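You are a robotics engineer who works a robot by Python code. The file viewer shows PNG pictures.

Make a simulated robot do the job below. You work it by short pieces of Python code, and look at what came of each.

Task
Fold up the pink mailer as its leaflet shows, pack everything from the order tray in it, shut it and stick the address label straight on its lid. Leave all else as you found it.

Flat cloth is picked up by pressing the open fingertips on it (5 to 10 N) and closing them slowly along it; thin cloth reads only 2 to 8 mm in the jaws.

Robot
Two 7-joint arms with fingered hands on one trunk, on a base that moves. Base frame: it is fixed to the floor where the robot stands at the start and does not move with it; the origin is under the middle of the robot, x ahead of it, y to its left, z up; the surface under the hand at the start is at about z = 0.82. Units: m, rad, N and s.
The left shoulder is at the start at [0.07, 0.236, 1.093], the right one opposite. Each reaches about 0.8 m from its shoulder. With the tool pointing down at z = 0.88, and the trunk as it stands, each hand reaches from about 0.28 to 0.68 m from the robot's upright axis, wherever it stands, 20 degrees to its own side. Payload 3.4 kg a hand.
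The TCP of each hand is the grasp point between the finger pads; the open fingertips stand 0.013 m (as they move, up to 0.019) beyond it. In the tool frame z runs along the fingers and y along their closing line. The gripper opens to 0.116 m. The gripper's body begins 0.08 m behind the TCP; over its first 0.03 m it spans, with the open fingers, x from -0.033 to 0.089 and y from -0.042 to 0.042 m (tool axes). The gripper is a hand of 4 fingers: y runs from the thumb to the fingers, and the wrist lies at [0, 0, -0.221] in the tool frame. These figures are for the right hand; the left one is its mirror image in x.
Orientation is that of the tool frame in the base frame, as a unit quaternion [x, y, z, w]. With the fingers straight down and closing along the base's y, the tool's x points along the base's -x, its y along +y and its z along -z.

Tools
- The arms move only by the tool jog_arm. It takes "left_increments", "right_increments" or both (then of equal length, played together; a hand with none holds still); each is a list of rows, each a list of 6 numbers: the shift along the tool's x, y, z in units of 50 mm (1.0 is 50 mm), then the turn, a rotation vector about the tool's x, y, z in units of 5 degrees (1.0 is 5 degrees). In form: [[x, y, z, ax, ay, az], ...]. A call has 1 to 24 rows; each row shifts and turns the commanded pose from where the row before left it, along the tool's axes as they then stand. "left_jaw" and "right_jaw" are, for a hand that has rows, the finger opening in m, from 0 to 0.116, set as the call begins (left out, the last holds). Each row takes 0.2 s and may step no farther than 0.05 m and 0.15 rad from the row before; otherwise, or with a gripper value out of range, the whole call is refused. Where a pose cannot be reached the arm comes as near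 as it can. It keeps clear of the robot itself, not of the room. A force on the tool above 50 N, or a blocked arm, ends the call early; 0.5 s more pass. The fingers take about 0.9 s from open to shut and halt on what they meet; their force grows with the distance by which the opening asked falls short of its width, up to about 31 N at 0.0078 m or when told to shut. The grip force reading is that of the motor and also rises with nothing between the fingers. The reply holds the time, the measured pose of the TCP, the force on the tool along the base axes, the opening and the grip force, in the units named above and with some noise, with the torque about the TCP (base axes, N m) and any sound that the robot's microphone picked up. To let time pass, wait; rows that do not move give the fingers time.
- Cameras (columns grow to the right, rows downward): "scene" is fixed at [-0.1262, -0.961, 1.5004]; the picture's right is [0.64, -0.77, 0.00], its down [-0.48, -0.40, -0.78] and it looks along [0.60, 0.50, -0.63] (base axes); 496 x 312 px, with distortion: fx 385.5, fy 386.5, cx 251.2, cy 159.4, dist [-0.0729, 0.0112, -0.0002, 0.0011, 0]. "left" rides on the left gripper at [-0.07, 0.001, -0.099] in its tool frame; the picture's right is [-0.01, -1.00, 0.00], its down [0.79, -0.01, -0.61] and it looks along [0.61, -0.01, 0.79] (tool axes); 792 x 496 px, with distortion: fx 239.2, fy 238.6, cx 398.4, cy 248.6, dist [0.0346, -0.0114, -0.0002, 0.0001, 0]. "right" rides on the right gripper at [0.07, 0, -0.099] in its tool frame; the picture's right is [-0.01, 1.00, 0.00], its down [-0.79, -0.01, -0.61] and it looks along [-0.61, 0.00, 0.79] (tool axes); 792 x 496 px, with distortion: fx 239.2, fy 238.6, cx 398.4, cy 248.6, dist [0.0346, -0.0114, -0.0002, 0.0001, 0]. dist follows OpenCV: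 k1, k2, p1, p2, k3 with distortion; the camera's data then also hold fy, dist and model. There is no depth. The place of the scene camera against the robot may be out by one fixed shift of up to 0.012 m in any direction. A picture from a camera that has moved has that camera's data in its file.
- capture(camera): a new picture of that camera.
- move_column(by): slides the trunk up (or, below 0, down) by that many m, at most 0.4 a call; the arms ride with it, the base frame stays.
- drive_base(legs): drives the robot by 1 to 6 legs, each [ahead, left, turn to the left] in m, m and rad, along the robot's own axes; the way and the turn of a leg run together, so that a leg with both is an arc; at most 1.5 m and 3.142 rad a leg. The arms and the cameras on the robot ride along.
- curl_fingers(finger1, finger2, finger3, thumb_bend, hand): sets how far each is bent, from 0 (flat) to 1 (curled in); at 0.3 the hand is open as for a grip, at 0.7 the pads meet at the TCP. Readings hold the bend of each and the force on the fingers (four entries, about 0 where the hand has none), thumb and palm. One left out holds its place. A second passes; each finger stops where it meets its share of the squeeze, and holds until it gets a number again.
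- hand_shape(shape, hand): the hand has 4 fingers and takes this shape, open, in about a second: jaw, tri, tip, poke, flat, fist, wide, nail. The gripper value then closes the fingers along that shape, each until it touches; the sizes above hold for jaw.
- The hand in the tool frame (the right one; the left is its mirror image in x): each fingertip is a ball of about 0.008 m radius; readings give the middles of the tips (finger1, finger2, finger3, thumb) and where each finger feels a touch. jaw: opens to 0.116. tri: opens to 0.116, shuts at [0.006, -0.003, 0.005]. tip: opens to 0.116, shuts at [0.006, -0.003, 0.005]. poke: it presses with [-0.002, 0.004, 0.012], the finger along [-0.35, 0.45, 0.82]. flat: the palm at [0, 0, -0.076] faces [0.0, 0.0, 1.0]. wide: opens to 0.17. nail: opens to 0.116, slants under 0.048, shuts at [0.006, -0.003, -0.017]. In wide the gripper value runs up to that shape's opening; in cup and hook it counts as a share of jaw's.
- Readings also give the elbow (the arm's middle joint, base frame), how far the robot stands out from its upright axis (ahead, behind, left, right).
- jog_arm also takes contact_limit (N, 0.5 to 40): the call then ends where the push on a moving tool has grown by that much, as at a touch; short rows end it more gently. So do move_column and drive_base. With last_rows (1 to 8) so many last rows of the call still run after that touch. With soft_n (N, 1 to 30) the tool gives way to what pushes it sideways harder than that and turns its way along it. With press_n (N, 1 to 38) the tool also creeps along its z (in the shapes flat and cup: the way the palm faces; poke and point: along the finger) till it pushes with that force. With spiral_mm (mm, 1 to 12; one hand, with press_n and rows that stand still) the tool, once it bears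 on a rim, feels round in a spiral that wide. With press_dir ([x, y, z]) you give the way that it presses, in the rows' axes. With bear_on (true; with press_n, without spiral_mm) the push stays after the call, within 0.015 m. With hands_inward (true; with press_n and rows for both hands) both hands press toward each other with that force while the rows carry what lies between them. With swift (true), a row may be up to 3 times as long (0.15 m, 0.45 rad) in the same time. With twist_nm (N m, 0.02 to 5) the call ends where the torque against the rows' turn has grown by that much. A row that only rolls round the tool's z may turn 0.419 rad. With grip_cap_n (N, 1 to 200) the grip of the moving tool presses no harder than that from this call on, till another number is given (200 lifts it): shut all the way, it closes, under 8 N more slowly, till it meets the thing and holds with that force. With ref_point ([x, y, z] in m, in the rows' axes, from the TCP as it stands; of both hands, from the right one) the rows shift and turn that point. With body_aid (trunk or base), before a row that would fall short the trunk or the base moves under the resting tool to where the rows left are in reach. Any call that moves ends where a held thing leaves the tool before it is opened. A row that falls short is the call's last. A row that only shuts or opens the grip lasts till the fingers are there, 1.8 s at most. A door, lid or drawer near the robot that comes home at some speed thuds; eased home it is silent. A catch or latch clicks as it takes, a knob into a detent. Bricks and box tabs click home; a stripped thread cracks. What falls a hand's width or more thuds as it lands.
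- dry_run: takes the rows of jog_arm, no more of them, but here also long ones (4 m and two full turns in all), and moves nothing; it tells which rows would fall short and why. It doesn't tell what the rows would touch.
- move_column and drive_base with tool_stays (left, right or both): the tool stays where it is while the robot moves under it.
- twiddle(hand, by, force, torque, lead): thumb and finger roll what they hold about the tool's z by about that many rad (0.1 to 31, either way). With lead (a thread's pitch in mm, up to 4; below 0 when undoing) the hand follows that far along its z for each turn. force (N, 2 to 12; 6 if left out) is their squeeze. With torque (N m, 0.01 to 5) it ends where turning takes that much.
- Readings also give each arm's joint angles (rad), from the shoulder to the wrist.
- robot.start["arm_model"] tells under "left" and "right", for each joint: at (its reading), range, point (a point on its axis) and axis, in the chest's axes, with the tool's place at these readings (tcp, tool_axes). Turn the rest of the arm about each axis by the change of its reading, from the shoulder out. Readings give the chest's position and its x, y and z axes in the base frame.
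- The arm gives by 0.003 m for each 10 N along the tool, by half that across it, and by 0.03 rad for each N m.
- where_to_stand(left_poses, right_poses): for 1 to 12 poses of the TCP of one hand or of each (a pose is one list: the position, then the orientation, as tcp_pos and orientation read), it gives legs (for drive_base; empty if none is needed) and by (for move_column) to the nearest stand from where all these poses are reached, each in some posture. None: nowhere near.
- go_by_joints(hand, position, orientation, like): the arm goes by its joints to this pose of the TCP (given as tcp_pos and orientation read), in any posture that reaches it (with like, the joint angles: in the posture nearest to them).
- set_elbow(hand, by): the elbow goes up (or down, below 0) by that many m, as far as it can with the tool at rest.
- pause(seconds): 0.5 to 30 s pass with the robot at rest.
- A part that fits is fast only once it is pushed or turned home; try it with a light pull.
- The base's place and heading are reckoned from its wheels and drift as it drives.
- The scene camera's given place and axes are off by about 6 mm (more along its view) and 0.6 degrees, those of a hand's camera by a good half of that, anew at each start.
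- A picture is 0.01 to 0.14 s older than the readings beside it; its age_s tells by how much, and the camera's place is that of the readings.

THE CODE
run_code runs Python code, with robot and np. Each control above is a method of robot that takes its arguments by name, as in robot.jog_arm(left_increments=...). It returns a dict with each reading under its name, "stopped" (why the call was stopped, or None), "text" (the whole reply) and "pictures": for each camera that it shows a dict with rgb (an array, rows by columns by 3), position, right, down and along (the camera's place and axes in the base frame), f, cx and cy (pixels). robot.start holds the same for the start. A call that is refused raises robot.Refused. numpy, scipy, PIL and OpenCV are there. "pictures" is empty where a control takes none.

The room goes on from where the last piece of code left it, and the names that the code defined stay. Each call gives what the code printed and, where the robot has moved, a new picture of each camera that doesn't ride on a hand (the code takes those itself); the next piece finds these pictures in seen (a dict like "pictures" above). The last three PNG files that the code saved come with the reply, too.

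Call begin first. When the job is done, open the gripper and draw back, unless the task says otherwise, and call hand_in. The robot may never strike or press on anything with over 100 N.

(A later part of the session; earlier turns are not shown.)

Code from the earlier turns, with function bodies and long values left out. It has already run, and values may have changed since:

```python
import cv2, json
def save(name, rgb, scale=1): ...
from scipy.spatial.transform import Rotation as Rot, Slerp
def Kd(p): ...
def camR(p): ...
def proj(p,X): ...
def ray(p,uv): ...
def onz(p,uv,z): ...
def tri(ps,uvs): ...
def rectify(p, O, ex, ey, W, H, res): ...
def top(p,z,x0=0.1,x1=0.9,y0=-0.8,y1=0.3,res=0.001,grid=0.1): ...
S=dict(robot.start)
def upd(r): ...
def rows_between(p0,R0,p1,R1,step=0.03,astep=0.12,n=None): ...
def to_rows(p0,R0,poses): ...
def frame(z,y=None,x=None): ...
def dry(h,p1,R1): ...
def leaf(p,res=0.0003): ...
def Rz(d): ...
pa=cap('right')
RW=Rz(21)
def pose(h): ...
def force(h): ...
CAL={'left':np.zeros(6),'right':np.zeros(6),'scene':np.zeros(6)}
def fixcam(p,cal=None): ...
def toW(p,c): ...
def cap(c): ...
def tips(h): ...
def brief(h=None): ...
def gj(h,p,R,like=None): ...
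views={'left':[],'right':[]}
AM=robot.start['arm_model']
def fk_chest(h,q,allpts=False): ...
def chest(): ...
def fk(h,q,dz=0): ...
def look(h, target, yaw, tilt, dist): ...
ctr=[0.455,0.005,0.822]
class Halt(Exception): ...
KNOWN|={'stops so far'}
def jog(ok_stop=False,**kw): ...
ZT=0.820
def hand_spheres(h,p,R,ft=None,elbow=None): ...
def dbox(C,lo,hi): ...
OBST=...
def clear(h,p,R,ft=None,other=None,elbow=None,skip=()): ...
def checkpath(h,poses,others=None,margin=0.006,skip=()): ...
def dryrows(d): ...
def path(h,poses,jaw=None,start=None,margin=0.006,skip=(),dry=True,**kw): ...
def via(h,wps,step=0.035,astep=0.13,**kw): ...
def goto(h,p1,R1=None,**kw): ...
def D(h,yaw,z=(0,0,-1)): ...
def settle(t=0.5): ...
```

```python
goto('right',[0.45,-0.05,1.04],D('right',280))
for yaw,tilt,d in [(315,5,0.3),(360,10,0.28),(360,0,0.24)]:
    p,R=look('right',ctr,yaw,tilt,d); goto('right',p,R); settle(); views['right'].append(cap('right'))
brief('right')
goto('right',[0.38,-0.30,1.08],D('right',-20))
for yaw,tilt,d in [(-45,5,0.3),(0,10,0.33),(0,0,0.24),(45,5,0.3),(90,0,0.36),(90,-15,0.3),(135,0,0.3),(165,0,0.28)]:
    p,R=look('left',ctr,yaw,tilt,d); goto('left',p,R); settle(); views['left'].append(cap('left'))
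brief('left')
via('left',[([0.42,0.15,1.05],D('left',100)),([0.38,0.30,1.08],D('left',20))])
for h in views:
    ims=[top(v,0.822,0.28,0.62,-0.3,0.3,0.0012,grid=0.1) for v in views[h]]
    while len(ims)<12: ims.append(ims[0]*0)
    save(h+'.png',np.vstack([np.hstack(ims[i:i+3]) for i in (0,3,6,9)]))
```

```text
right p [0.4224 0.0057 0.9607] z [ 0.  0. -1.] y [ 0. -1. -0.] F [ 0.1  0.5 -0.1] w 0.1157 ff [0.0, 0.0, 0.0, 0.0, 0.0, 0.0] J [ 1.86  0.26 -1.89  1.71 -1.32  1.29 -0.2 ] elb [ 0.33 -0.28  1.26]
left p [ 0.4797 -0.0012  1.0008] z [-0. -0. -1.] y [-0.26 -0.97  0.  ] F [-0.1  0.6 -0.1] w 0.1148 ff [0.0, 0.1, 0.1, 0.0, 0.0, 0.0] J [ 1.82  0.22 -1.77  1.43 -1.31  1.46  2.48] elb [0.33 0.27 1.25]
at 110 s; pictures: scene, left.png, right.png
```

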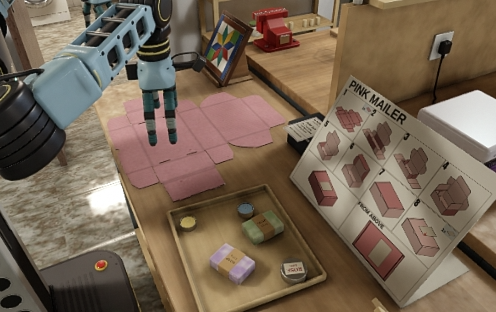

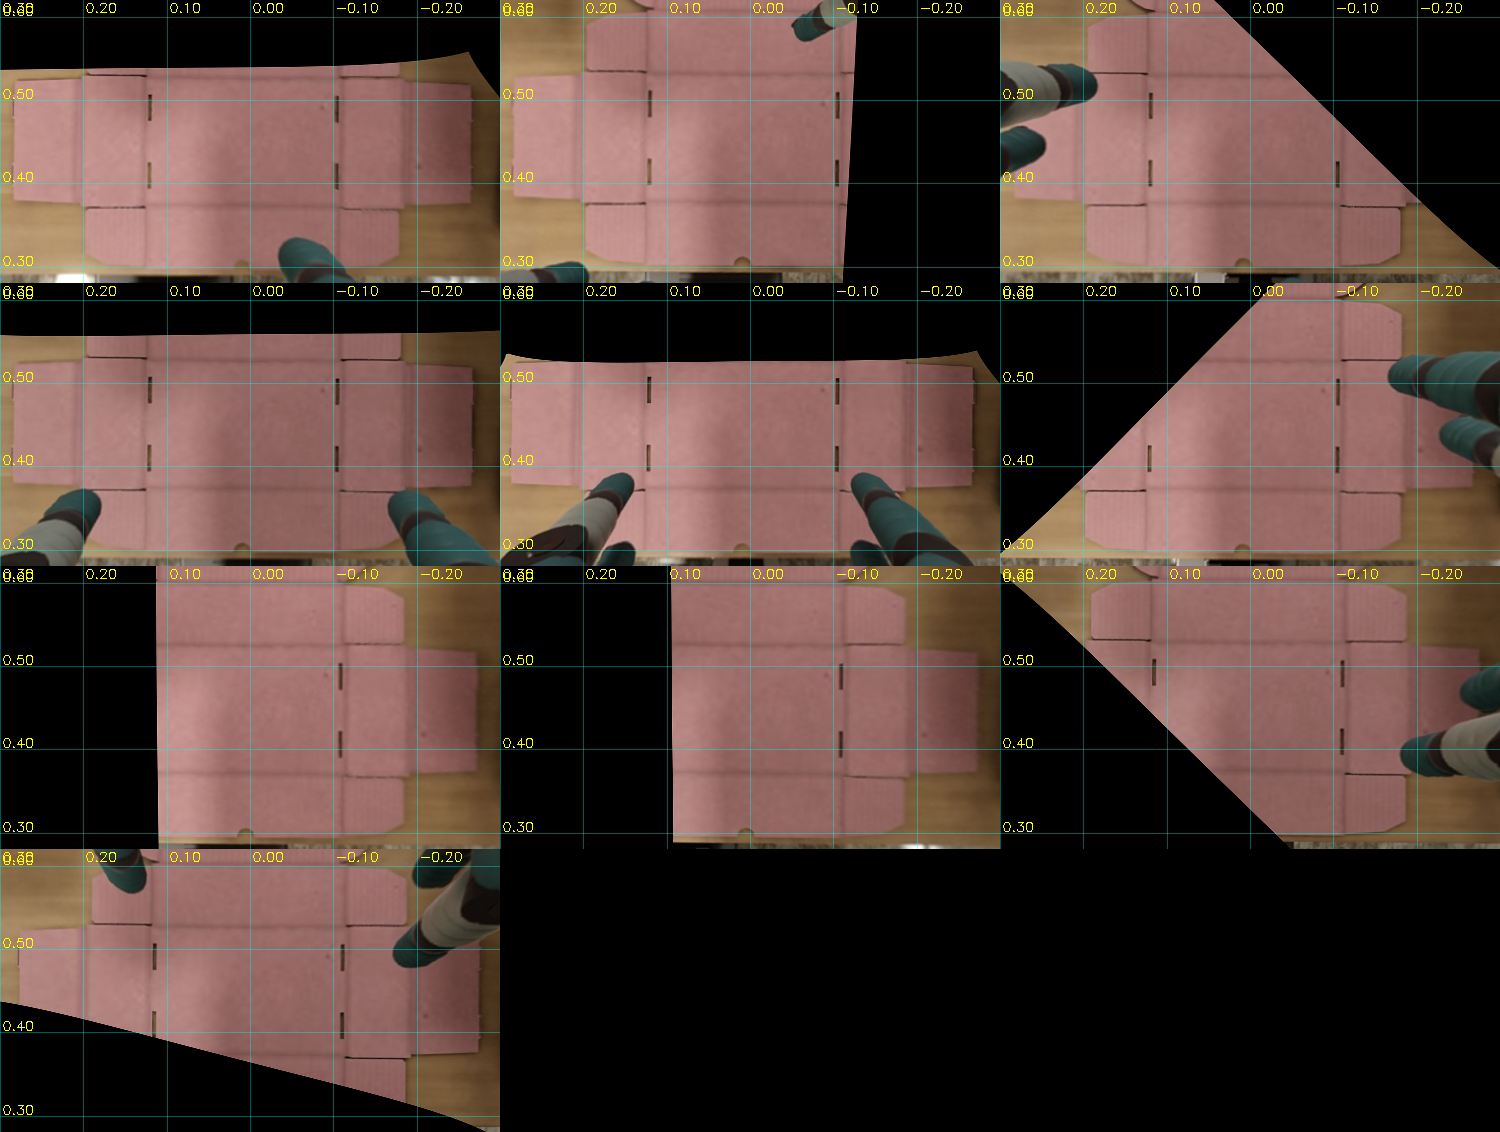

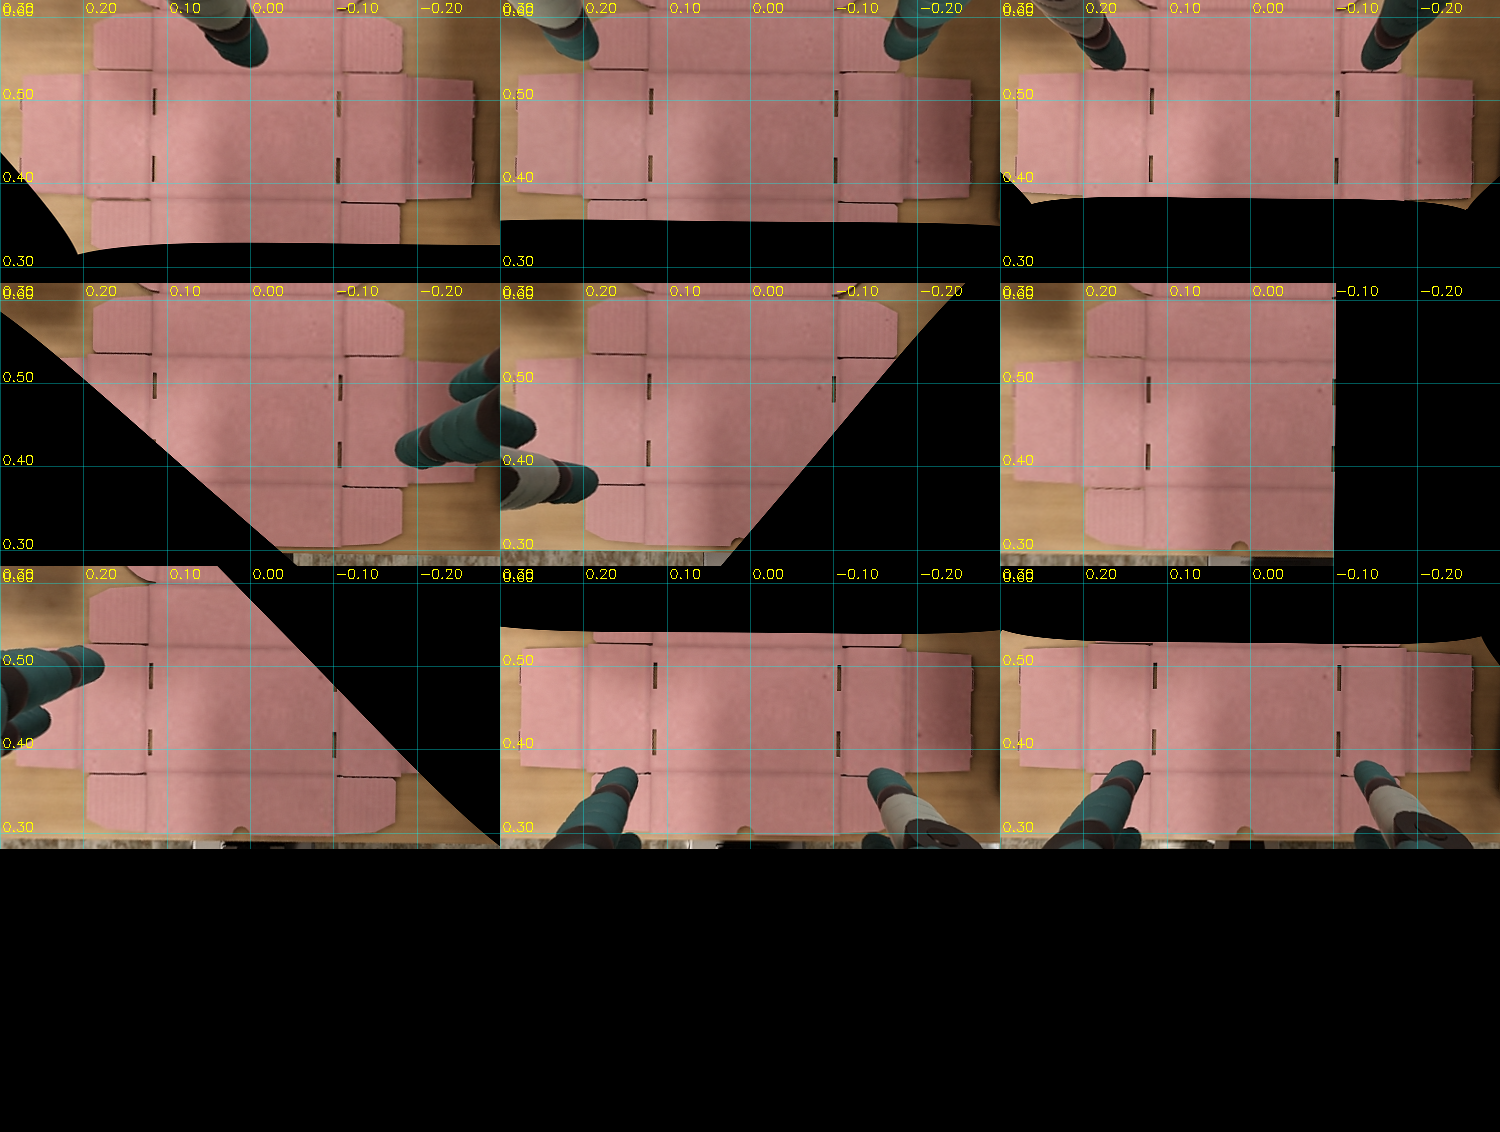

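```python
from scipy.optimize import least_squares
from scipy import ndimage as ndi
slots0=np.array([[0.411,0.119],[0.493,0.119],[0.411,-0.104],[0.493,-0.104]])
def find_slot(p,xy,z=0.822,res=0.0004,hw=(0.028,0.014)):
    H=int(2*hw[0]/res);W=int(2*hw[1]/res)
    O=np.array([xy[0]+hw[0],xy[1]+hw[1],z])
    im=rectify(p,O,[0,-1,0],[-1,0,0],W,H,res).astype(float)
    bl=im[...,2]; med=np.median(bl)
    m=bl<0.68*med
    lab,n=ndi.label(m)
    best=None
    for i in range(1,n+1):
        rr,cc=np.nonzero(lab==i)
        L=(rr.max()-rr.min())*res;Wd=(cc.max()-cc.min())*res
        if 0.026<L<0.035 and Wd<0.007 and rr.min()>0 and rr.max()<H-1 and cc.min()>0 and cc.max()<W-1:
            if (im[max(rr.min()-5,0):rr.max()+5,max(cc.min()-4,0):cc.max()+4].sum(2)<3).any(): continue
            r0=(np.percentile(rr,2)+np.percentile(rr,98))/2
            best=O+np.array([-r0*res,-cc.mean()*res,0])
    return best
obs=[]
for h in views:
    for vi,v in enumerate(views[h]):
        for k,xy in enumerate(slots0):
            X=find_slot(v,xy)
            if X is not None: obs.append((h,vi,k,proj(v,X)[0]))
print(len(obs))
def resid(x):
    cal={'left':x[:6],'right':x[6:12]};pts=np.c_[x[12:20].reshape(4,2),np.full(4,x[20])]
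    out=[]
    for h,vi,k,uv in obs: out+=list(proj(fixcam(views[h][vi],cal[h]),pts[k])[0]-uv)
    out+=list(np.r_[x[0:3]/0.003,x[3:6]/0.006,x[6:9]/0.003,x[9:12]/0.006]*0.6)
    return np.array(out)
x0=np.r_[np.zeros(12),slots0.ravel(),0.822]
sol=least_squares(resid,x0,x_scale=0.001)
print('before',resid(x0)[:-12].std(),'after',sol.fun[:-12].std()); print(sol.x[:6],sol.x[6:12],sol.x[12:20].reshape(4,2),sol.x[20])
print(np.sqrt(np.diag(np.linalg.inv(sol.jac.T@sol.jac)))*sol.fun[:-12].std())
```

```text
63
before 3.421635961592531 after 0.6055036922654994
[ 0.0015  0.0011  0.0011 -0.0079 -0.0025 -0.0029] [-0.002   0.0002 -0.0056 -0.0074 -0.0022  0.001 ] [[ 0.4124  0.119 ]
 [ 0.4934  0.1179]
 [ 0.41   -0.1057]
 [ 0.4911 -0.1064]] 0.8228750970017492
[0.0007 0.0008 0.0007 0.002  0.0019 0.0017 0.0006 0.0009 0.0007 0.0024 0.0016 0.0017 0.0002 0.0003 0.0002 0.0003 0.0002 0.0003 0.0002 0.0003 0.0007]
at 110 s; pictures: none, as the robot has not moved
```

```python
CAL['left']=sol.x[:6];CAL['right']=sol.x[6:12]
for h in views: views[h]=[fixcam(v) for v in views[h]]
save('a.png',top(views['right'][1],0.823,0.33,0.63,-0.3,0.3,0.0004,grid=0.05))
save('b.png',top(views['left'][3],0.823,0.27,0.57,-0.3,0.3,0.0004,grid=0.05))
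pa2=toW(dict(position=pa['position'],**{k:pa[k] for k in pa if k!='position'}),'right')
save('c.png',top(pa2,0.823,0.5,0.92,-0.35,0.3,0.0005,grid=0.05))
```

```text
at 110 s; pictures: a.png, b.png, c.png
```

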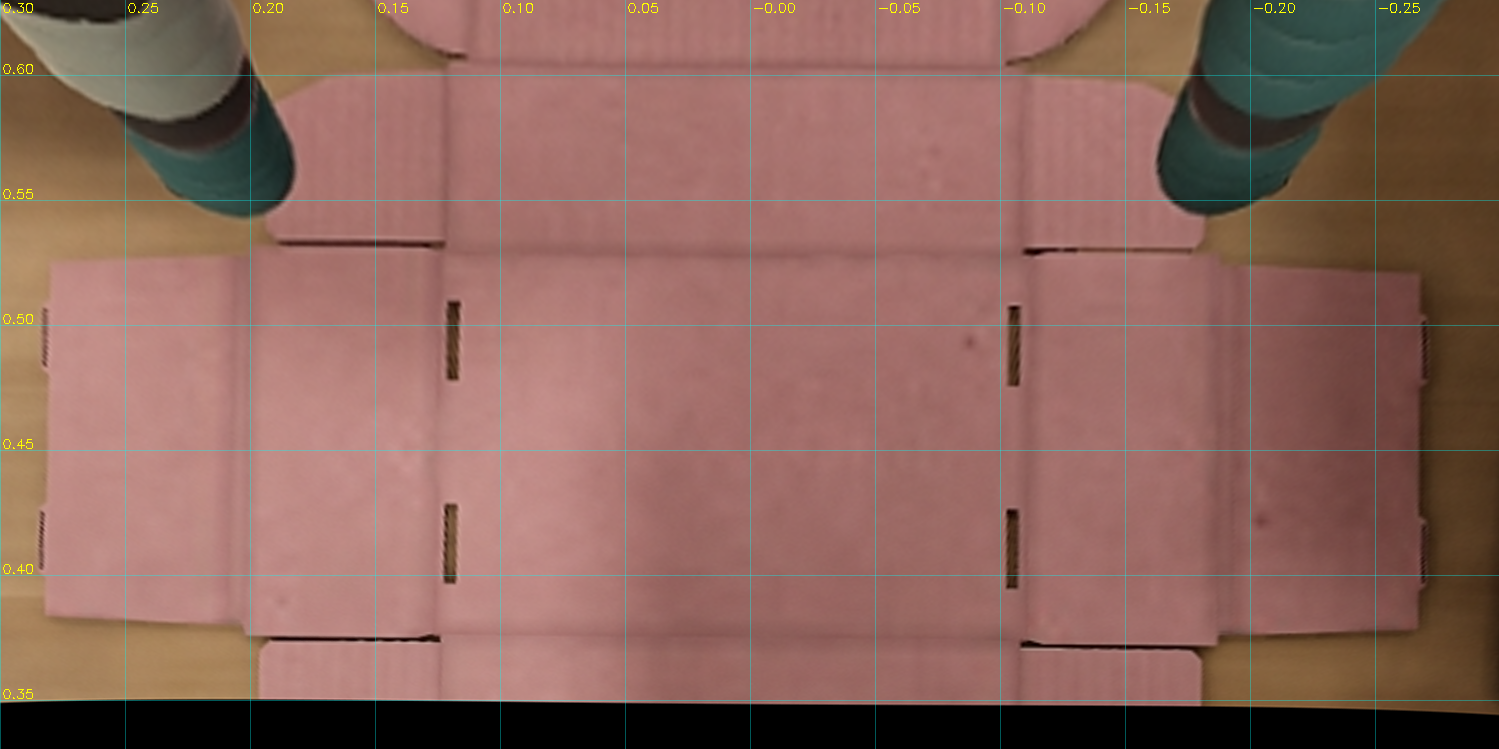

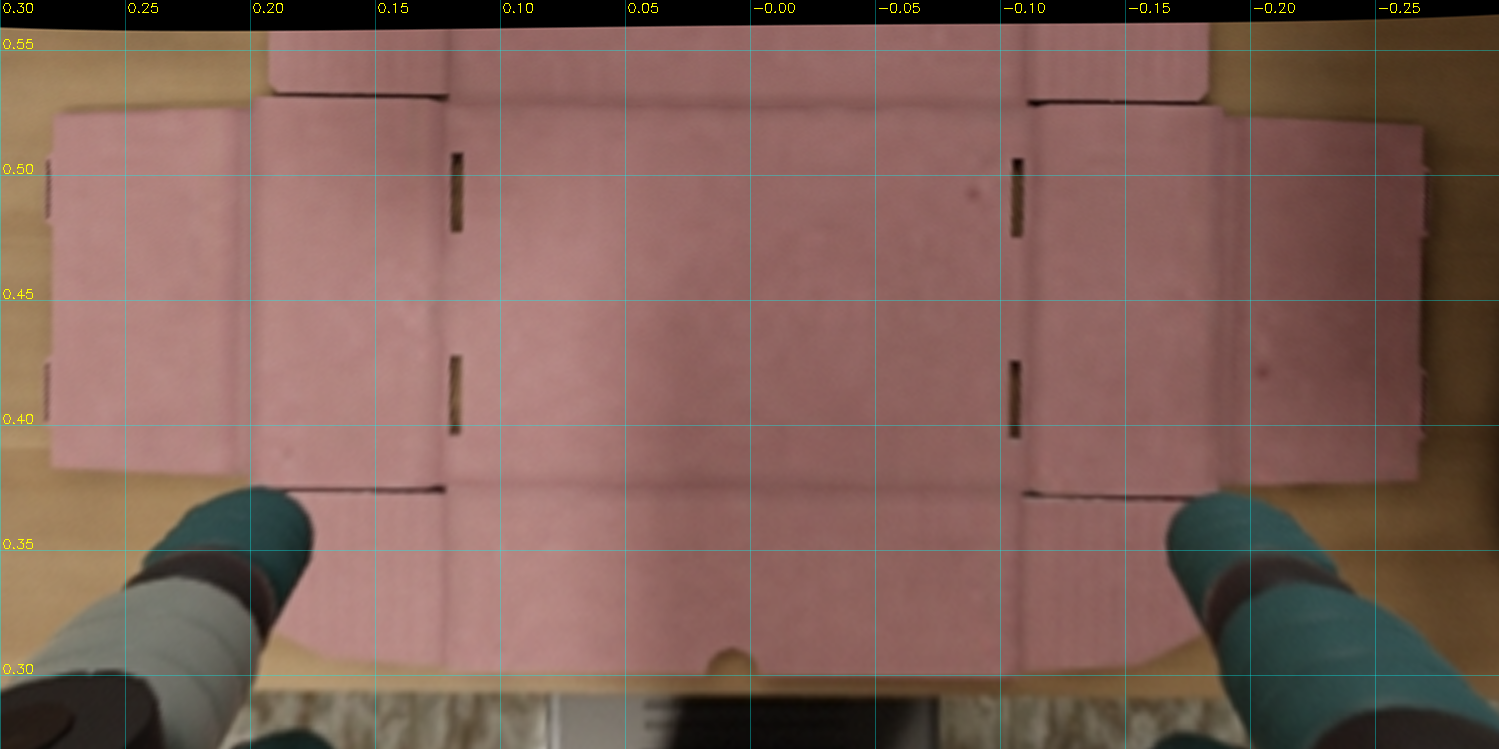

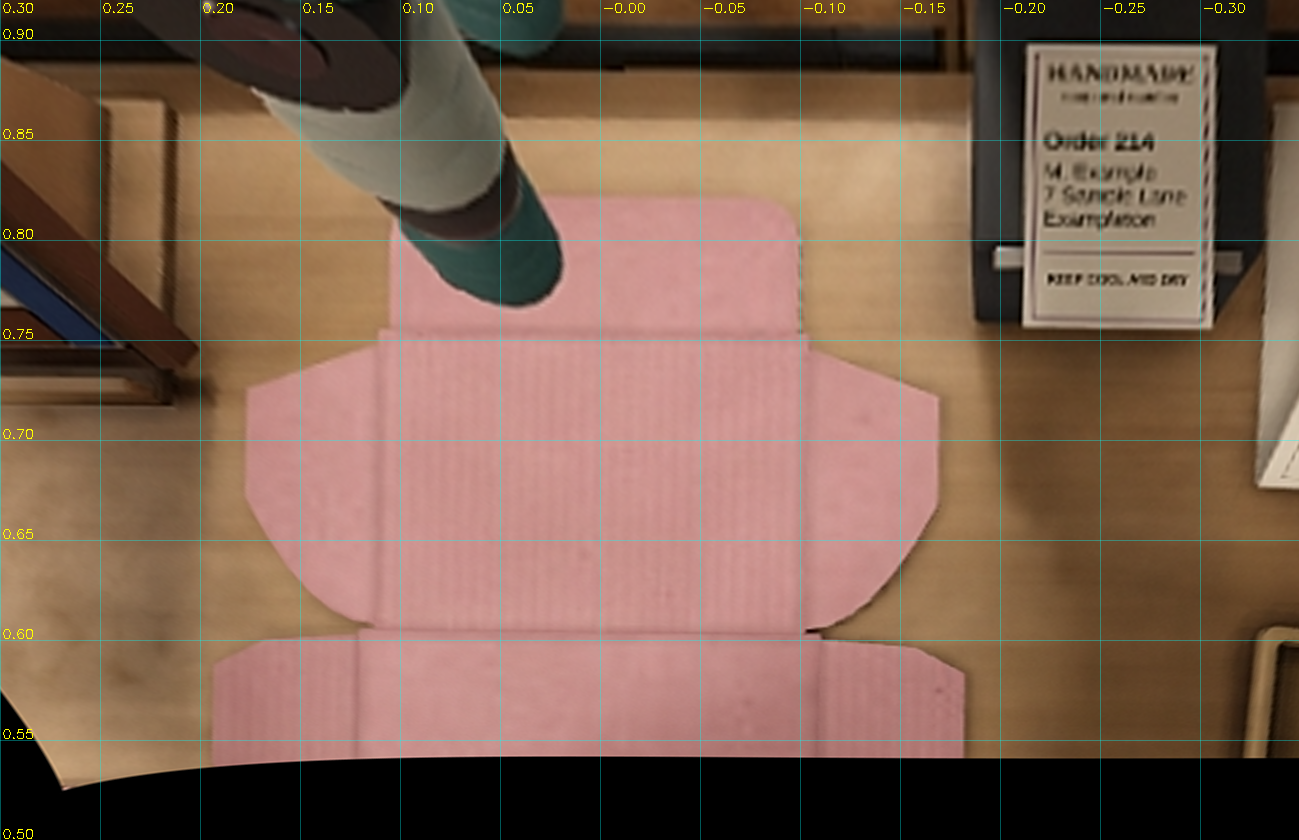

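```python
Rl=frame([0.25,-0.85,-0.35],x=[0,0,-1])
Rl=frame([0.55,-0.7,-0.45],x=[0,0,-1])
via('left',[([0.33,0.33,0.98],D('left',0,[0.3,-0.4,-0.8])),([0.31,0.33,0.86],Rl)])
brief('left')
v=cap('left');save('a.png',v['rgb'],2)
print(v['position'])
pts=np.array([[0.384,0.281,0.823],[0.524,0.279,0.823],[0.374,0.195,0.823],[0.301,0.122,0.823],[0.318,0.195,0.823],[0.59,0.194,0.823]])
print(proj(v,pts)*2)
```

```text
Traceback (most recent call last):
  File "code18", line 4, in <module>
    via('left',[([0.33,0.33,0.98],D('left',0,[0.3,-0.4,-0.8])),([0.31,0.33,0.86],Rl)])
    ~~~^^^^^^^^^^^^^^^^^^^^^^^^^^^^^^^^^^^^^^^^^^^^^^^^^^^^^^^^^^^^^^^^^^^^^^^^^^^^^^^
  File "code12", line 68, in via
    return path(h,poses,**kw)
  File "code12", line 58, in path
    if dry: dryrows(a)
            ~~~~~~~^^^
  File "code12", line 51, in dryrows
    if not t.startswith('every row is in reach'): raise Halt('dry: '+t)
                                                  ^^^^^^^^^^^^^^^^^^^^^
Halt: dry: left hand would fall short: row 14 (row 14: joint 2, 7 at its end (1 is at the shoulder); short by 0.008 m and 0.07 rad; another posture of the arm reaches the last pose; with body_aid the robot looks for a place from which the rows are in reach)
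left fingertips at the last pose, as now bent (base frame): [[0.475, 0.203, 0.873], [0.469, 0.219, 0.839], [0.345, 0.181, 0.839], [0.35, 0.165, 0.872]]
at 110 s; pictures: scene
```

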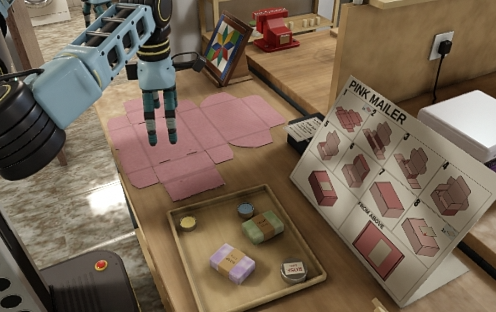

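```python
LIM=np.array(AM['left']['range'])
def ik(h,p,R,q0=None,dz=0,iters=60,null=0.15):
    c,C=chest();c=c+[0,0,dz]
    pt=C.T@(np.array(p)-c);Mt=C.T@R.as_matrix()
    q=np.array(S[h+'_joint angles'] if q0 is None else q0,float)
    mid=LIM.mean(1);half=(LIM[:,1]-LIM[:,0])/2
    for it in range(iters):
        pp,M,pts,axs=fk_chest(h,q,True)
        e=np.r_[pt-pp,0.2*cv2.Rodrigues(Mt@M.T)[0].ravel()]
        J=np.vstack([np.cross(axs,pp-pts).T,0.2*axs.T])
        u=(q-mid)/half
        w=1/(1+20*np.clip(np.abs(u)-0.8,0,1)/0.2)
        Jw=J*w
        Jp=(w[:,None]*Jw.T)@np.linalg.inv(Jw@Jw.T+1e-5*np.eye(6))
        dq=Jp@e
        if it<iters-10: dq+=(np.eye(7)-np.linalg.pinv(J)@J)@(-null*u**7)
        m=np.abs(dq).max()
        if m>0.3: dq*=0.3/m
        q=np.clip(q+dq,LIM[:,0],LIM[:,1])
        if np.linalg.norm(e)<1e-5 and m<2e-3: break
    pp,M=fk_chest(h,q)
    err=np.linalg.norm(pt-pp)+0.2*np.linalg.norm(cv2.Rodrigues(Mt@M.T)[0])
    return q,err
def ikinfo(h,p,R,q0=None,dz=0):
    q,e=ik(h,p,R,q0,dz);mg=np.minimum(q-LIM[:,0],LIM[:,1]-q)
    print(h,'err %.4f'%e,'q',q.round(2),'margin %.2f j%d'%(mg.min(),mg.argmin()+1),'elb',fk(h,q,dz)[2][3].round(2));return q
brief('left')
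ikinfo('left',[0.31,0.33,0.86],Rl)
for xx in ([0,0,-1],[0,1,0],[0,-1,0],[0,0,1]):
    ikinfo('left',[0.30,0.30,0.88],frame([0.8,-0.1,-0.6],x=xx))
```

```text
left p [0.3805 0.3014 1.0791] z [-0.   -0.01 -1.  ] y [-0.34  0.94 -0.  ] F [-0.5 -0.5 -0.2] w 0.1148 ff [0.0, 0.0, 0.1, 0.0, 0.0, 0.0] J [ 1.87  1.33 -1.52  2.11 -1.33  1.82 -0.41] elb [0.16 0.49 1.22]
left err 0.0193 q [ 2.24  2.57 -2.5   2.02 -1.2   1.13 -3.  ] margin 0.00 j2 elb [-0.09  0.4   1.03]
left err 0.0900 q [ 1.7   2.57 -2.57  2.51 -2.86  0.34 -1.16] margin 0.00 j2 elb [-0.15  0.4   1.14]
left err 0.0900 q [ 1.7   2.57 -2.57  2.51 -2.86  0.34 -2.66] margin 0.00 j2 elb [-0.15  0.4   1.14]
left err 0.0900 q [ 1.7   2.57 -2.57  2.51 -2.86  0.34  0.48] margin 0.00 j2 elb [-0.15  0.4   1.14]
left err 0.0766 q [ 0.23  1.9  -1.51  2.51 -0.93 -0.86  0.59] margin 0.00 j4 elb [0.06 0.5  1.25]
at 110 s; pictures: none, as the robot has not moved
```

```python
pr=np.array([0.45,-0.06,1.02]);Rr=D('right',-90)
Rl=frame([0,-1,-0.25],x=[0,0,-1]); pl_=np.array([0.45,0.045,0.985])
ikinfo('left',pl_,Rl); ikinfo('right',pr,Rr)
Rl2=frame([0,-1,-0.25],x=[0,0,1]); ikinfo('left',pl_+[0,0,0.12],Rl2)
print(clear('left',pl_,Rl,other=(pr,Rr))['other'])
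```

```text
left err 0.0000 q [ 0.28  0.38 -0.21  1.78 -1.46  1.4  -2.69] margin 0.31 j7 elb [0.17 0.33 0.95]
right err 0.0000 q [ 1.84  0.48 -1.72  1.72 -1.34  1.51  1.22] margin 0.50 j6 elb [ 0.32 -0.34  1.25]
left err 0.0000 q [ 0.52  0.47 -0.24  1.91 -1.37  1.38  0.77] margin 0.61 j4 elb [0.22 0.35 0.99]
(np.float64(0.06081193067306254), 'tip/tip')
at 110 s; pictures: none, as the robot has not moved
```

```python
def shape(h,s): return upd(robot.hand_shape(shape=s,hand=h))
def grip(h,w,n=3,**kw): return jog(**{h+'_increments':[[0]*6]*n,h+'_jaw':w},**kw)
Rl=frame([0,-1,-0.35],x=[-1,0,0]); pl_=np.array([0.415,0.03,1.015])
ikinfo('left',pl_,Rl)
goto('right',pr+[0,-0.05,0],Rr)
goto('left',pl_,Rl)
goto('right',pr,Rr); brief()
def side(v,c,ex=(1,0,0),ey=(0,0,-1),w=0.2,hh=0.14,res=0.0004,grid=0.01):
    ex=np.array(ex,float);ey=np.array(ey,float)
    O=np.array(c)-ex*w/2-ey*hh/2
    im=rectify(v,O,ex,ey,int(w/res),int(hh/res),res).copy()
    if grid:
        ov=im.copy()
        for k in np.arange(-20,21):
            cc=int(round((w/2+k*grid)/res));rr=int(round((hh/2+k*grid)/res));col=(255,255,0) if k==0 else (0,255,255)
            cv2.line(ov,(cc,0),(cc,im.shape[0]),col,1);cv2.line(ov,(0,rr),(im.shape[1],rr),col,1)
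        im=cv2.addWeighted(ov,0.25,im,0.75,0)
    return im
ims=[]
for sh,w in [('jaw',0.116),('jaw',0.05),('jaw',0.0),('nail',0.06),('nail',0.03),('nail',0.0),('wide',0.17),('poke',None),('jaw',0.116)]:
    if S['right_shape']!=sh: shape('right',sh)
    if w is not None and sh!='wide': grip('right',w,5)
    print(sh,w,S['right_fingertips'],S['right_bend'])
    v=cap('left'); p,R=pose('right')
    ims.append(side(v,p+[0,0.019,0.03]))
save('a.png',np.vstack([np.hstack(ims[i:i+3]) for i in (0,3,6)])); save('b.png',v['rgb'],2)
```

```text
left err 0.0000 q [ 0.28  0.47 -0.27  2.01 -1.52  1.35 -0.9 ] margin 0.51 j4 elb [0.16 0.35 0.96]
left p [0.4152 0.0298 1.016 ] z [ 0.01 -0.94 -0.33] y [ 0.    0.33 -0.94] F [-0.3 -0.2  0.3] w 0.1148 ff [0.0, 0.0, 0.0, 0.0, 0.1, 0.0] J [ 1.25  1.08 -1.53  2.02 -0.61  0.62 -1.36] elb [0.21 0.47 1.14]
right p [ 0.4489 -0.0614  1.0183] z [ 0.   -0.01 -1.  ] y [-1.  0. -0.] F [-0.1 -1.1  0.3] w 0.1157 ff [0.0, 0.0, 0.1, 0.0, 0.1, 0.0] J [ 2.04  0.44 -1.95  1.74 -1.18  1.35  1.18] elb [ 0.31 -0.33  1.3 ]
  >> left_mean force: [-0.25, -0.1, -0.1]
  >> right_mean force: [-0.01, 0.17, 0.14]
jaw 0.116 [[0.0181, 0.0663, 0.0052], [-0.0193, 0.0655, 0.0056], [-0.0186, -0.0673, 0.0043], [0.0201, -0.0658, 0.0043]] [0.3, 0.3, 0.3, 0.29]
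  >> left_mean force: [0.18, -0.06, -0.09]
  >> right_mean force: [0.11, -0.17, -0.08]
jaw 0.05 [[0.019, 0.0335, 0.0048], [-0.0193, 0.0329, 0.0055], [-0.0185, -0.0338, 0.0051], [0.0186, -0.0332, 0.0052]] [0.53, 0.53, 0.53, 0.53]
  >> left_mean force: [0.16, 0.0, 0.19]
  >> right_mean force: [-0.11, -0.02, -0.06]
jaw 0.0 [[0.0193, 0.006, 0.0035], [-0.019, 0.003, 0.0046], [-0.019, -0.0061, 0.0044], [0.0186, -0.003, 0.0042]] [0.71, 0.72, 0.71, 0.7]
  >> left_mean force: [-0.04, -0.05, -0.08]
  >> right_mean force: [0.11, -0.02, 0.07]
nail 0.06 [[0.0189, 0.0371, -0.0067], [-0.0186, 0.0386, -0.0059], [-0.0188, -0.038, -0.0066], [0.019, -0.0366, -0.0066]] [0.51, 0.5, 0.5, 0.48]
  >> left_mean force: [0.03, 0.02, 0.14]
  >> right_mean force: [0.06, 0.13, -0.11]
nail 0.03 [[0.0189, 0.0218, -0.0181], [-0.0194, 0.0233, -0.0181], [-0.0195, -0.0231, -0.0182], [0.0191, -0.0234, -0.0171]] [0.64, 0.64, 0.64, 0.48]
  >> left_mean force: [0.03, -0.03, 0.01]
  >> right_mean force: [-0.15, -0.03, 0.01]
nail 0.0 [[0.019, 0.0047, -0.0181], [-0.0188, 0.0038, -0.0192], [-0.0192, -0.0044, -0.0189], [0.0189, -0.0038, -0.0182]] [0.77, 0.78, 0.77, 0.56]
wide 0.17 [[0.0191, 0.0861, -0.0068], [-0.0194, 0.0873, -0.0075], [-0.0189, -0.0872, -0.0073], [0.0184, -0.0913, -0.0112]] [0.07, 0.07, 0.07, 0.08]
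poke None [[0.0193, 0.011, -0.0182], [-0.0195, 0.0109, -0.0202], [-0.0188, -0.0111, -0.0188], [0.0028, 0.0028, 0.0052]] [0.73, 0.74, 0.73, 0.25]
  >> left_mean force: [0.01, 0.05, 0.06]
  >> right_mean force: [0.11, -0.01, -0.29]
jaw 0.116 [[0.0187, 0.0671, 0.0052], [-0.0187, 0.0656, 0.0042], [-0.0187, -0.0664, 0.0047], [0.0194, -0.0655, 0.0047]] [0.3, 0.3, 0.3, 0.29]
at 135 s; pictures: scene, a.png, b.png
```

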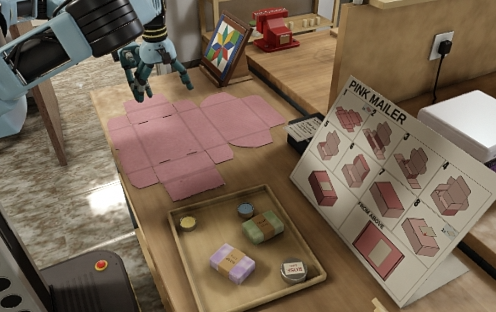

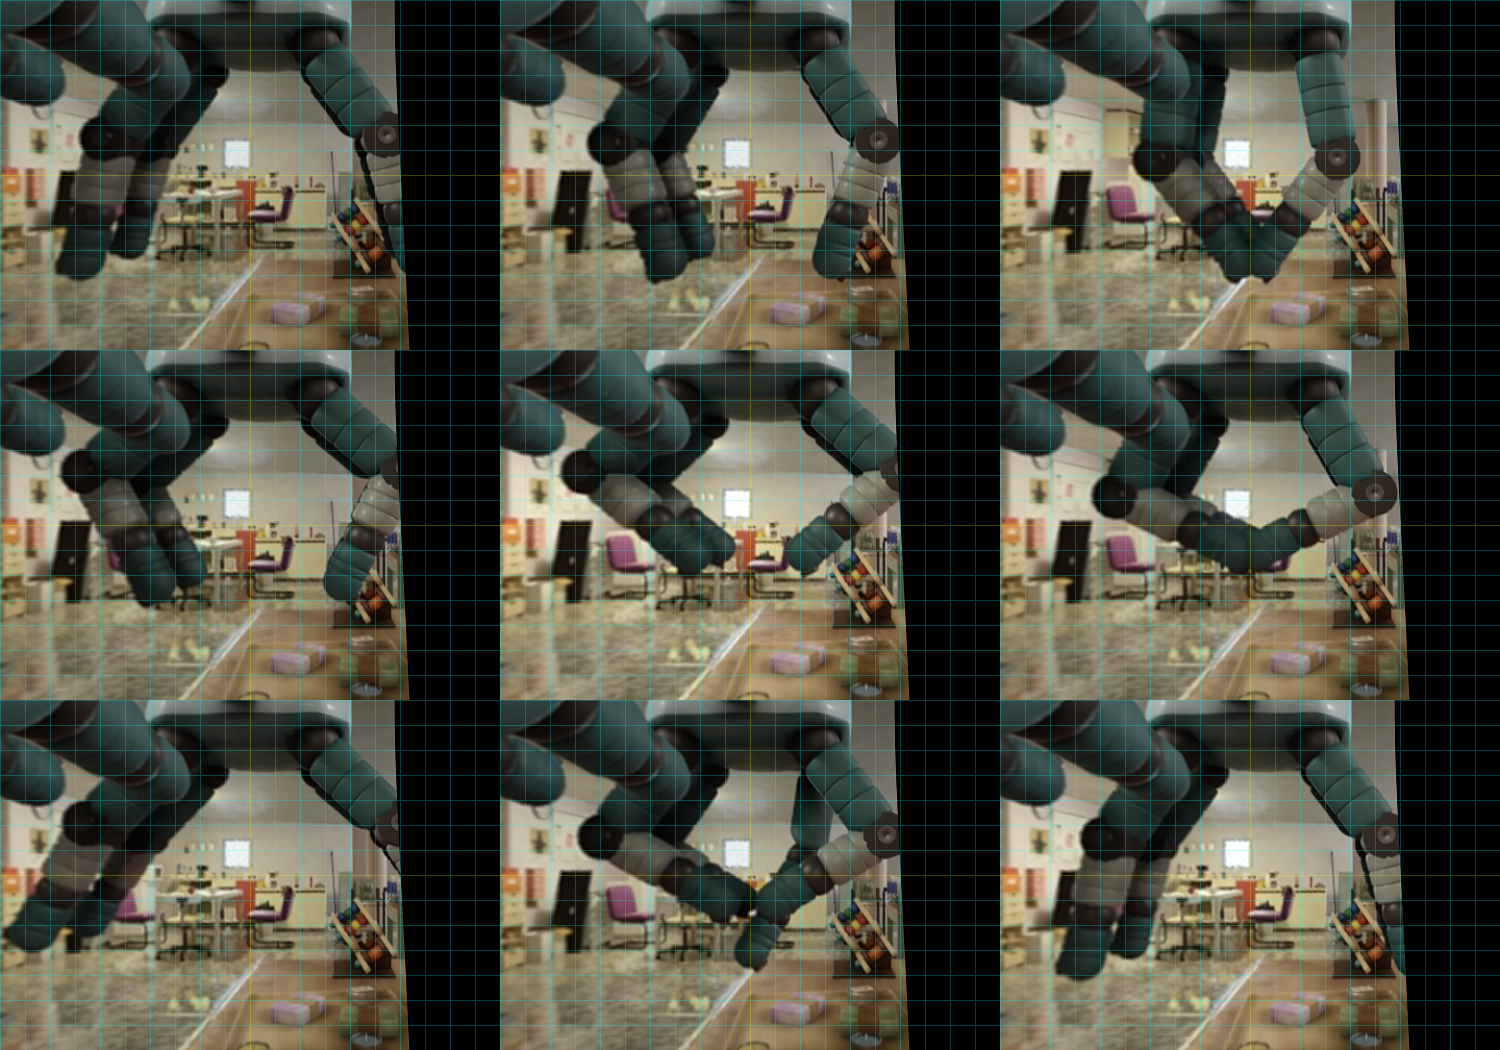

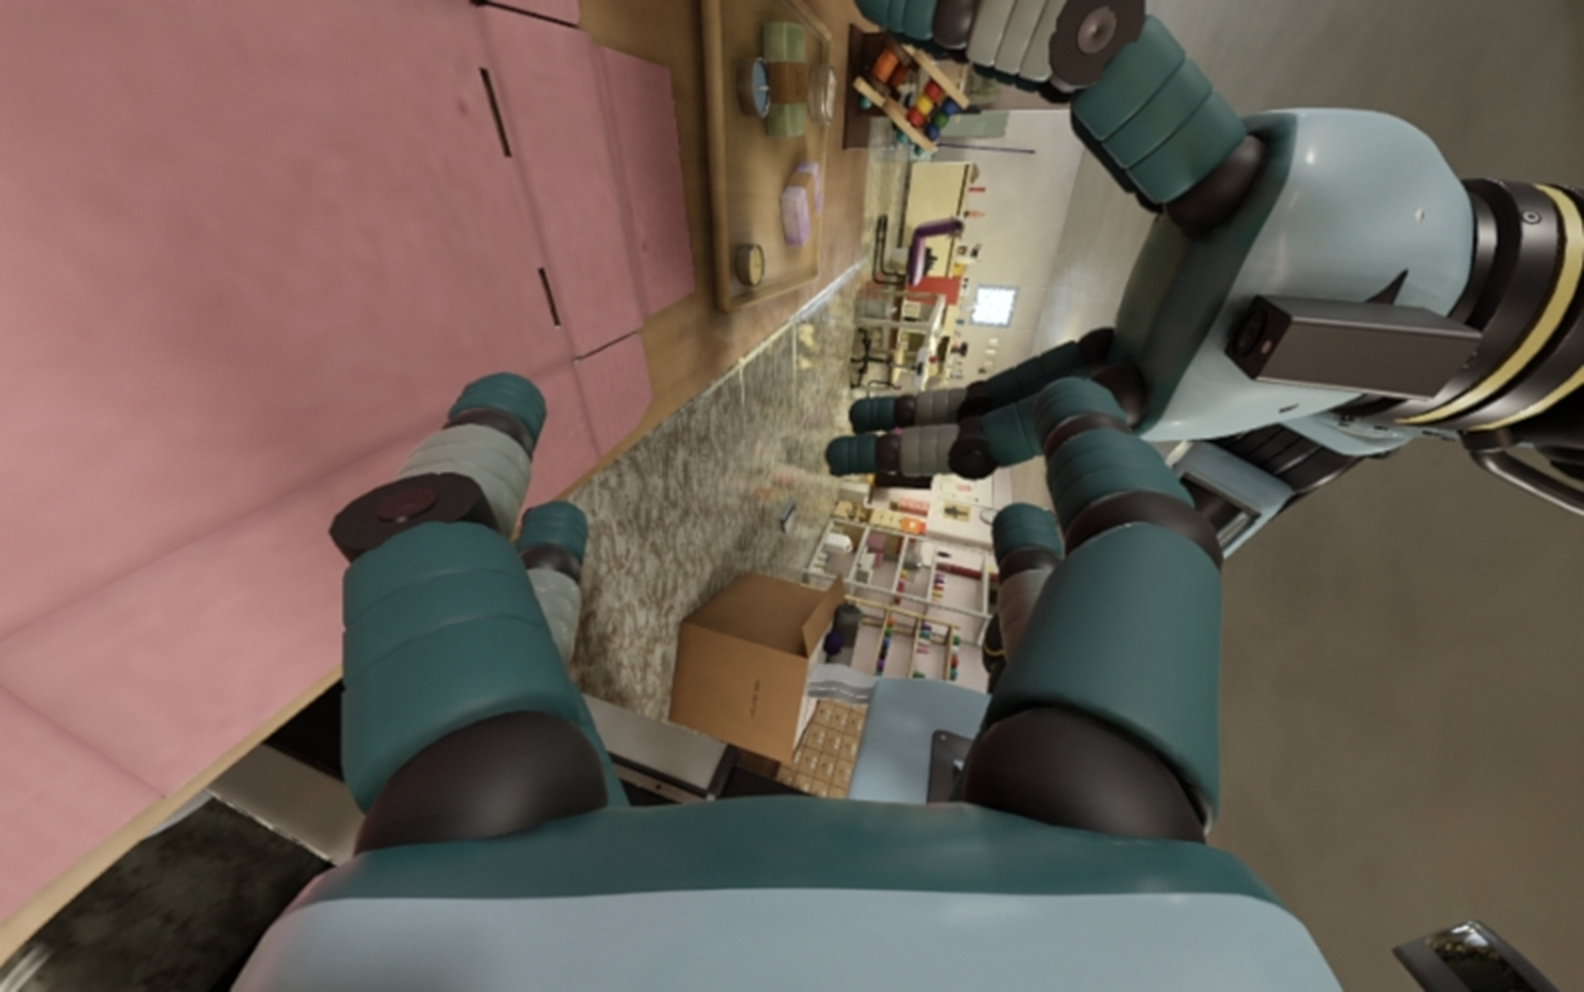

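```python
KNOWN|={'left_mean force','right_mean force'}
def hand_spheres(h,p,R,ft=None,elbow=None):
    s=1 if h=='right' else -1
    ft=np.array(S[h+'_fingertips']) if ft is None else np.array(ft)
    L=[];names=[]
    kn=np.array([[s*0.019,0.026,-0.082],[-s*0.019,0.026,-0.082],[-s*0.019,-0.026,-0.082],[s*0.019,-0.026,-0.082]])
    for k,t in zip(kn,ft):
        d=t-k;dl=np.linalg.norm(d);u=d/dl;l1,l2=0.047,0.054
        a=min((l1*l1-l2*l2+dl*dl)/(2*dl),l1);hh=np.sqrt(max(l1*l1-a*a,0))
        n=np.array([0,np.sign(k[1]),0]);n=n-u*(n@u);n/=np.linalg.norm(n)
        mid=k+a*u+hh*n
        for f,rr in ((0,0.012),(0.33,0.011),(0.66,0.011),(1,0.011)):
            L.append([*(k+(mid-k)*f),rr]);names.append('f')
        for f,rr in ((0.25,0.0095),(0.5,0.009),(0.75,0.0085)):
            L.append([*(mid+(t-mid)*f),rr]);names.append('f')
        L.append([*t,0.008]);names.append('tip')
    for y in (-0.015,0.015):
        for x in (-0.008,0.008): L.append([x,y,-0.103,0.029]);names.append('palm')
    L.append([s*0.07,0,-0.108,0.024]);names.append('cam')
    L.append([s*0.05,0,-0.13,0.02]);names.append('cam')
    for z in (-0.115,-0.14): L.append([-s*0.04,0,z,0.018]);names.append('lump')
    for z,rr in ((-0.135,0.034),(-0.18,0.04),(-0.221,0.048)): L.append([0,0,z,rr]);names.append('wrist')
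    L=np.array(L);C=p+R.apply(L[:,:3]);rad=L[:,3]
    if elbow is not None:
        w=p+R.apply([0,0,-0.221]); f=np.linspace(0.15,1,7)[:,None]
        C=np.vstack([C,w+(elbow-w)*f]);rad=np.r_[rad,0.042,0.042,0.045,0.045,0.05,0.06,0.065];names+=['arm']*7
    return C,rad,names
def touch(h,d,dist,lim=3,step=0.003,**kw):
    p,R=pose(h);d=np.array(d,float);d/=np.linalg.norm(d)
    n=int(np.ceil(dist/step));row=[float(x) for x in np.r_[R.inv().apply(d*dist/n)/0.05,0,0,0]]
    r=None
    for i in range(0,n,24):
        r=jog(ok_stop=True,**{h+'_increments':[row]*min(24,n-i)},contact_limit=lim,**kw)
        if r['stopped']: break
    return r
def lean(h,yaw,d,ang):
    # tool pointing down, fingers leaning toward horizontal direction d by ang deg
    d=np.array([d[0],d[1],0.]);d/=np.linalg.norm(d)
    return Rot.from_rotvec(np.cross([0,0,-1],d)*np.deg2rad(ang))*D(h,yaw)
def at(h,R,pt,idx):
    # TCP such that mean of fingertips idx is at pt
    return np.array(pt,float)-R.apply(np.array(S[h+'_fingertips'])[list(idx)].mean(0))
goto('left',[0.42,0.25,1.0],lean('left',0,[0,-1],40),jaw=0.06)
goto('right',[0.452,-0.04,0.88],D('right',-20),jaw=0.06); grip('right',0.06)
goto('right',[0.452,-0.04,0.848],D('right',-20))
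touch('right',[0,0,-1],0.02,3,0.002); brief('right'); print(tips('right'))
Rl=lean('left',0,[0,-1],40)
goto('left',at('left',Rl,[0.452,0.305,0.845],(0,1)),Rl)
touch('left',[0,0,-1],0.024,3,0.002); brief('left'); print(tips('left'))
save('a.png',cap('left')['rgb'],2)
```

```text
>> stopped in row 8 (right hand): the force on the tool changed by as much as was asked; the commanded pose now lies on the row's line, as far along as the tool got
right p [ 0.4549 -0.0409  0.8367] z [ 0.  0. -1.] y [-0.35 -0.94 -0.  ] F [ 0.1  0.4 -0.4] w 0.0596 ff [0.0, 0.0, 0.1, 0.0, 0.0, 0.0] J [ 1.63  0.29 -2.07  1.58 -1.51  1.08  0.04] elb [ 0.34 -0.29  1.2 ]
[[ 0.4596 -0.083   0.8318]
 [ 0.4242 -0.0697  0.8321]
 [ 0.45    0.0013  0.8312]
 [ 0.4853 -0.0116  0.832 ]]
  >> left_touch: [[-0.0186, 0.041, 0.0135], -, -, -]
  >> right_touch: [-, [-0.0203, 0.0419, 0.0126], -, -]
  >> stopped in row 11 (left hand): the force on the tool changed by as much as was asked; the commanded pose now lies on the row's line, as far along as the tool got
left p [0.4518 0.2802 0.8567] z [-0.   -0.64 -0.77] y [-0.    0.77 -0.64] F [-0.4 -0.8  0.1] w 0.0596 ff [0.3, 0.3, 0.0, 0.1, 0.0, 0.0] J [ 1.16  1.24 -1.58  1.55 -0.94  1.05 -1.59] elb [0.18 0.48 1.15]
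[[0.4705 0.3059 0.83  ]
 [0.4322 0.3059 0.8297]
 [0.4333 0.2484 0.8771]
 [0.47   0.249  0.8786]]
at 148 s; pictures: scene, a.png
```

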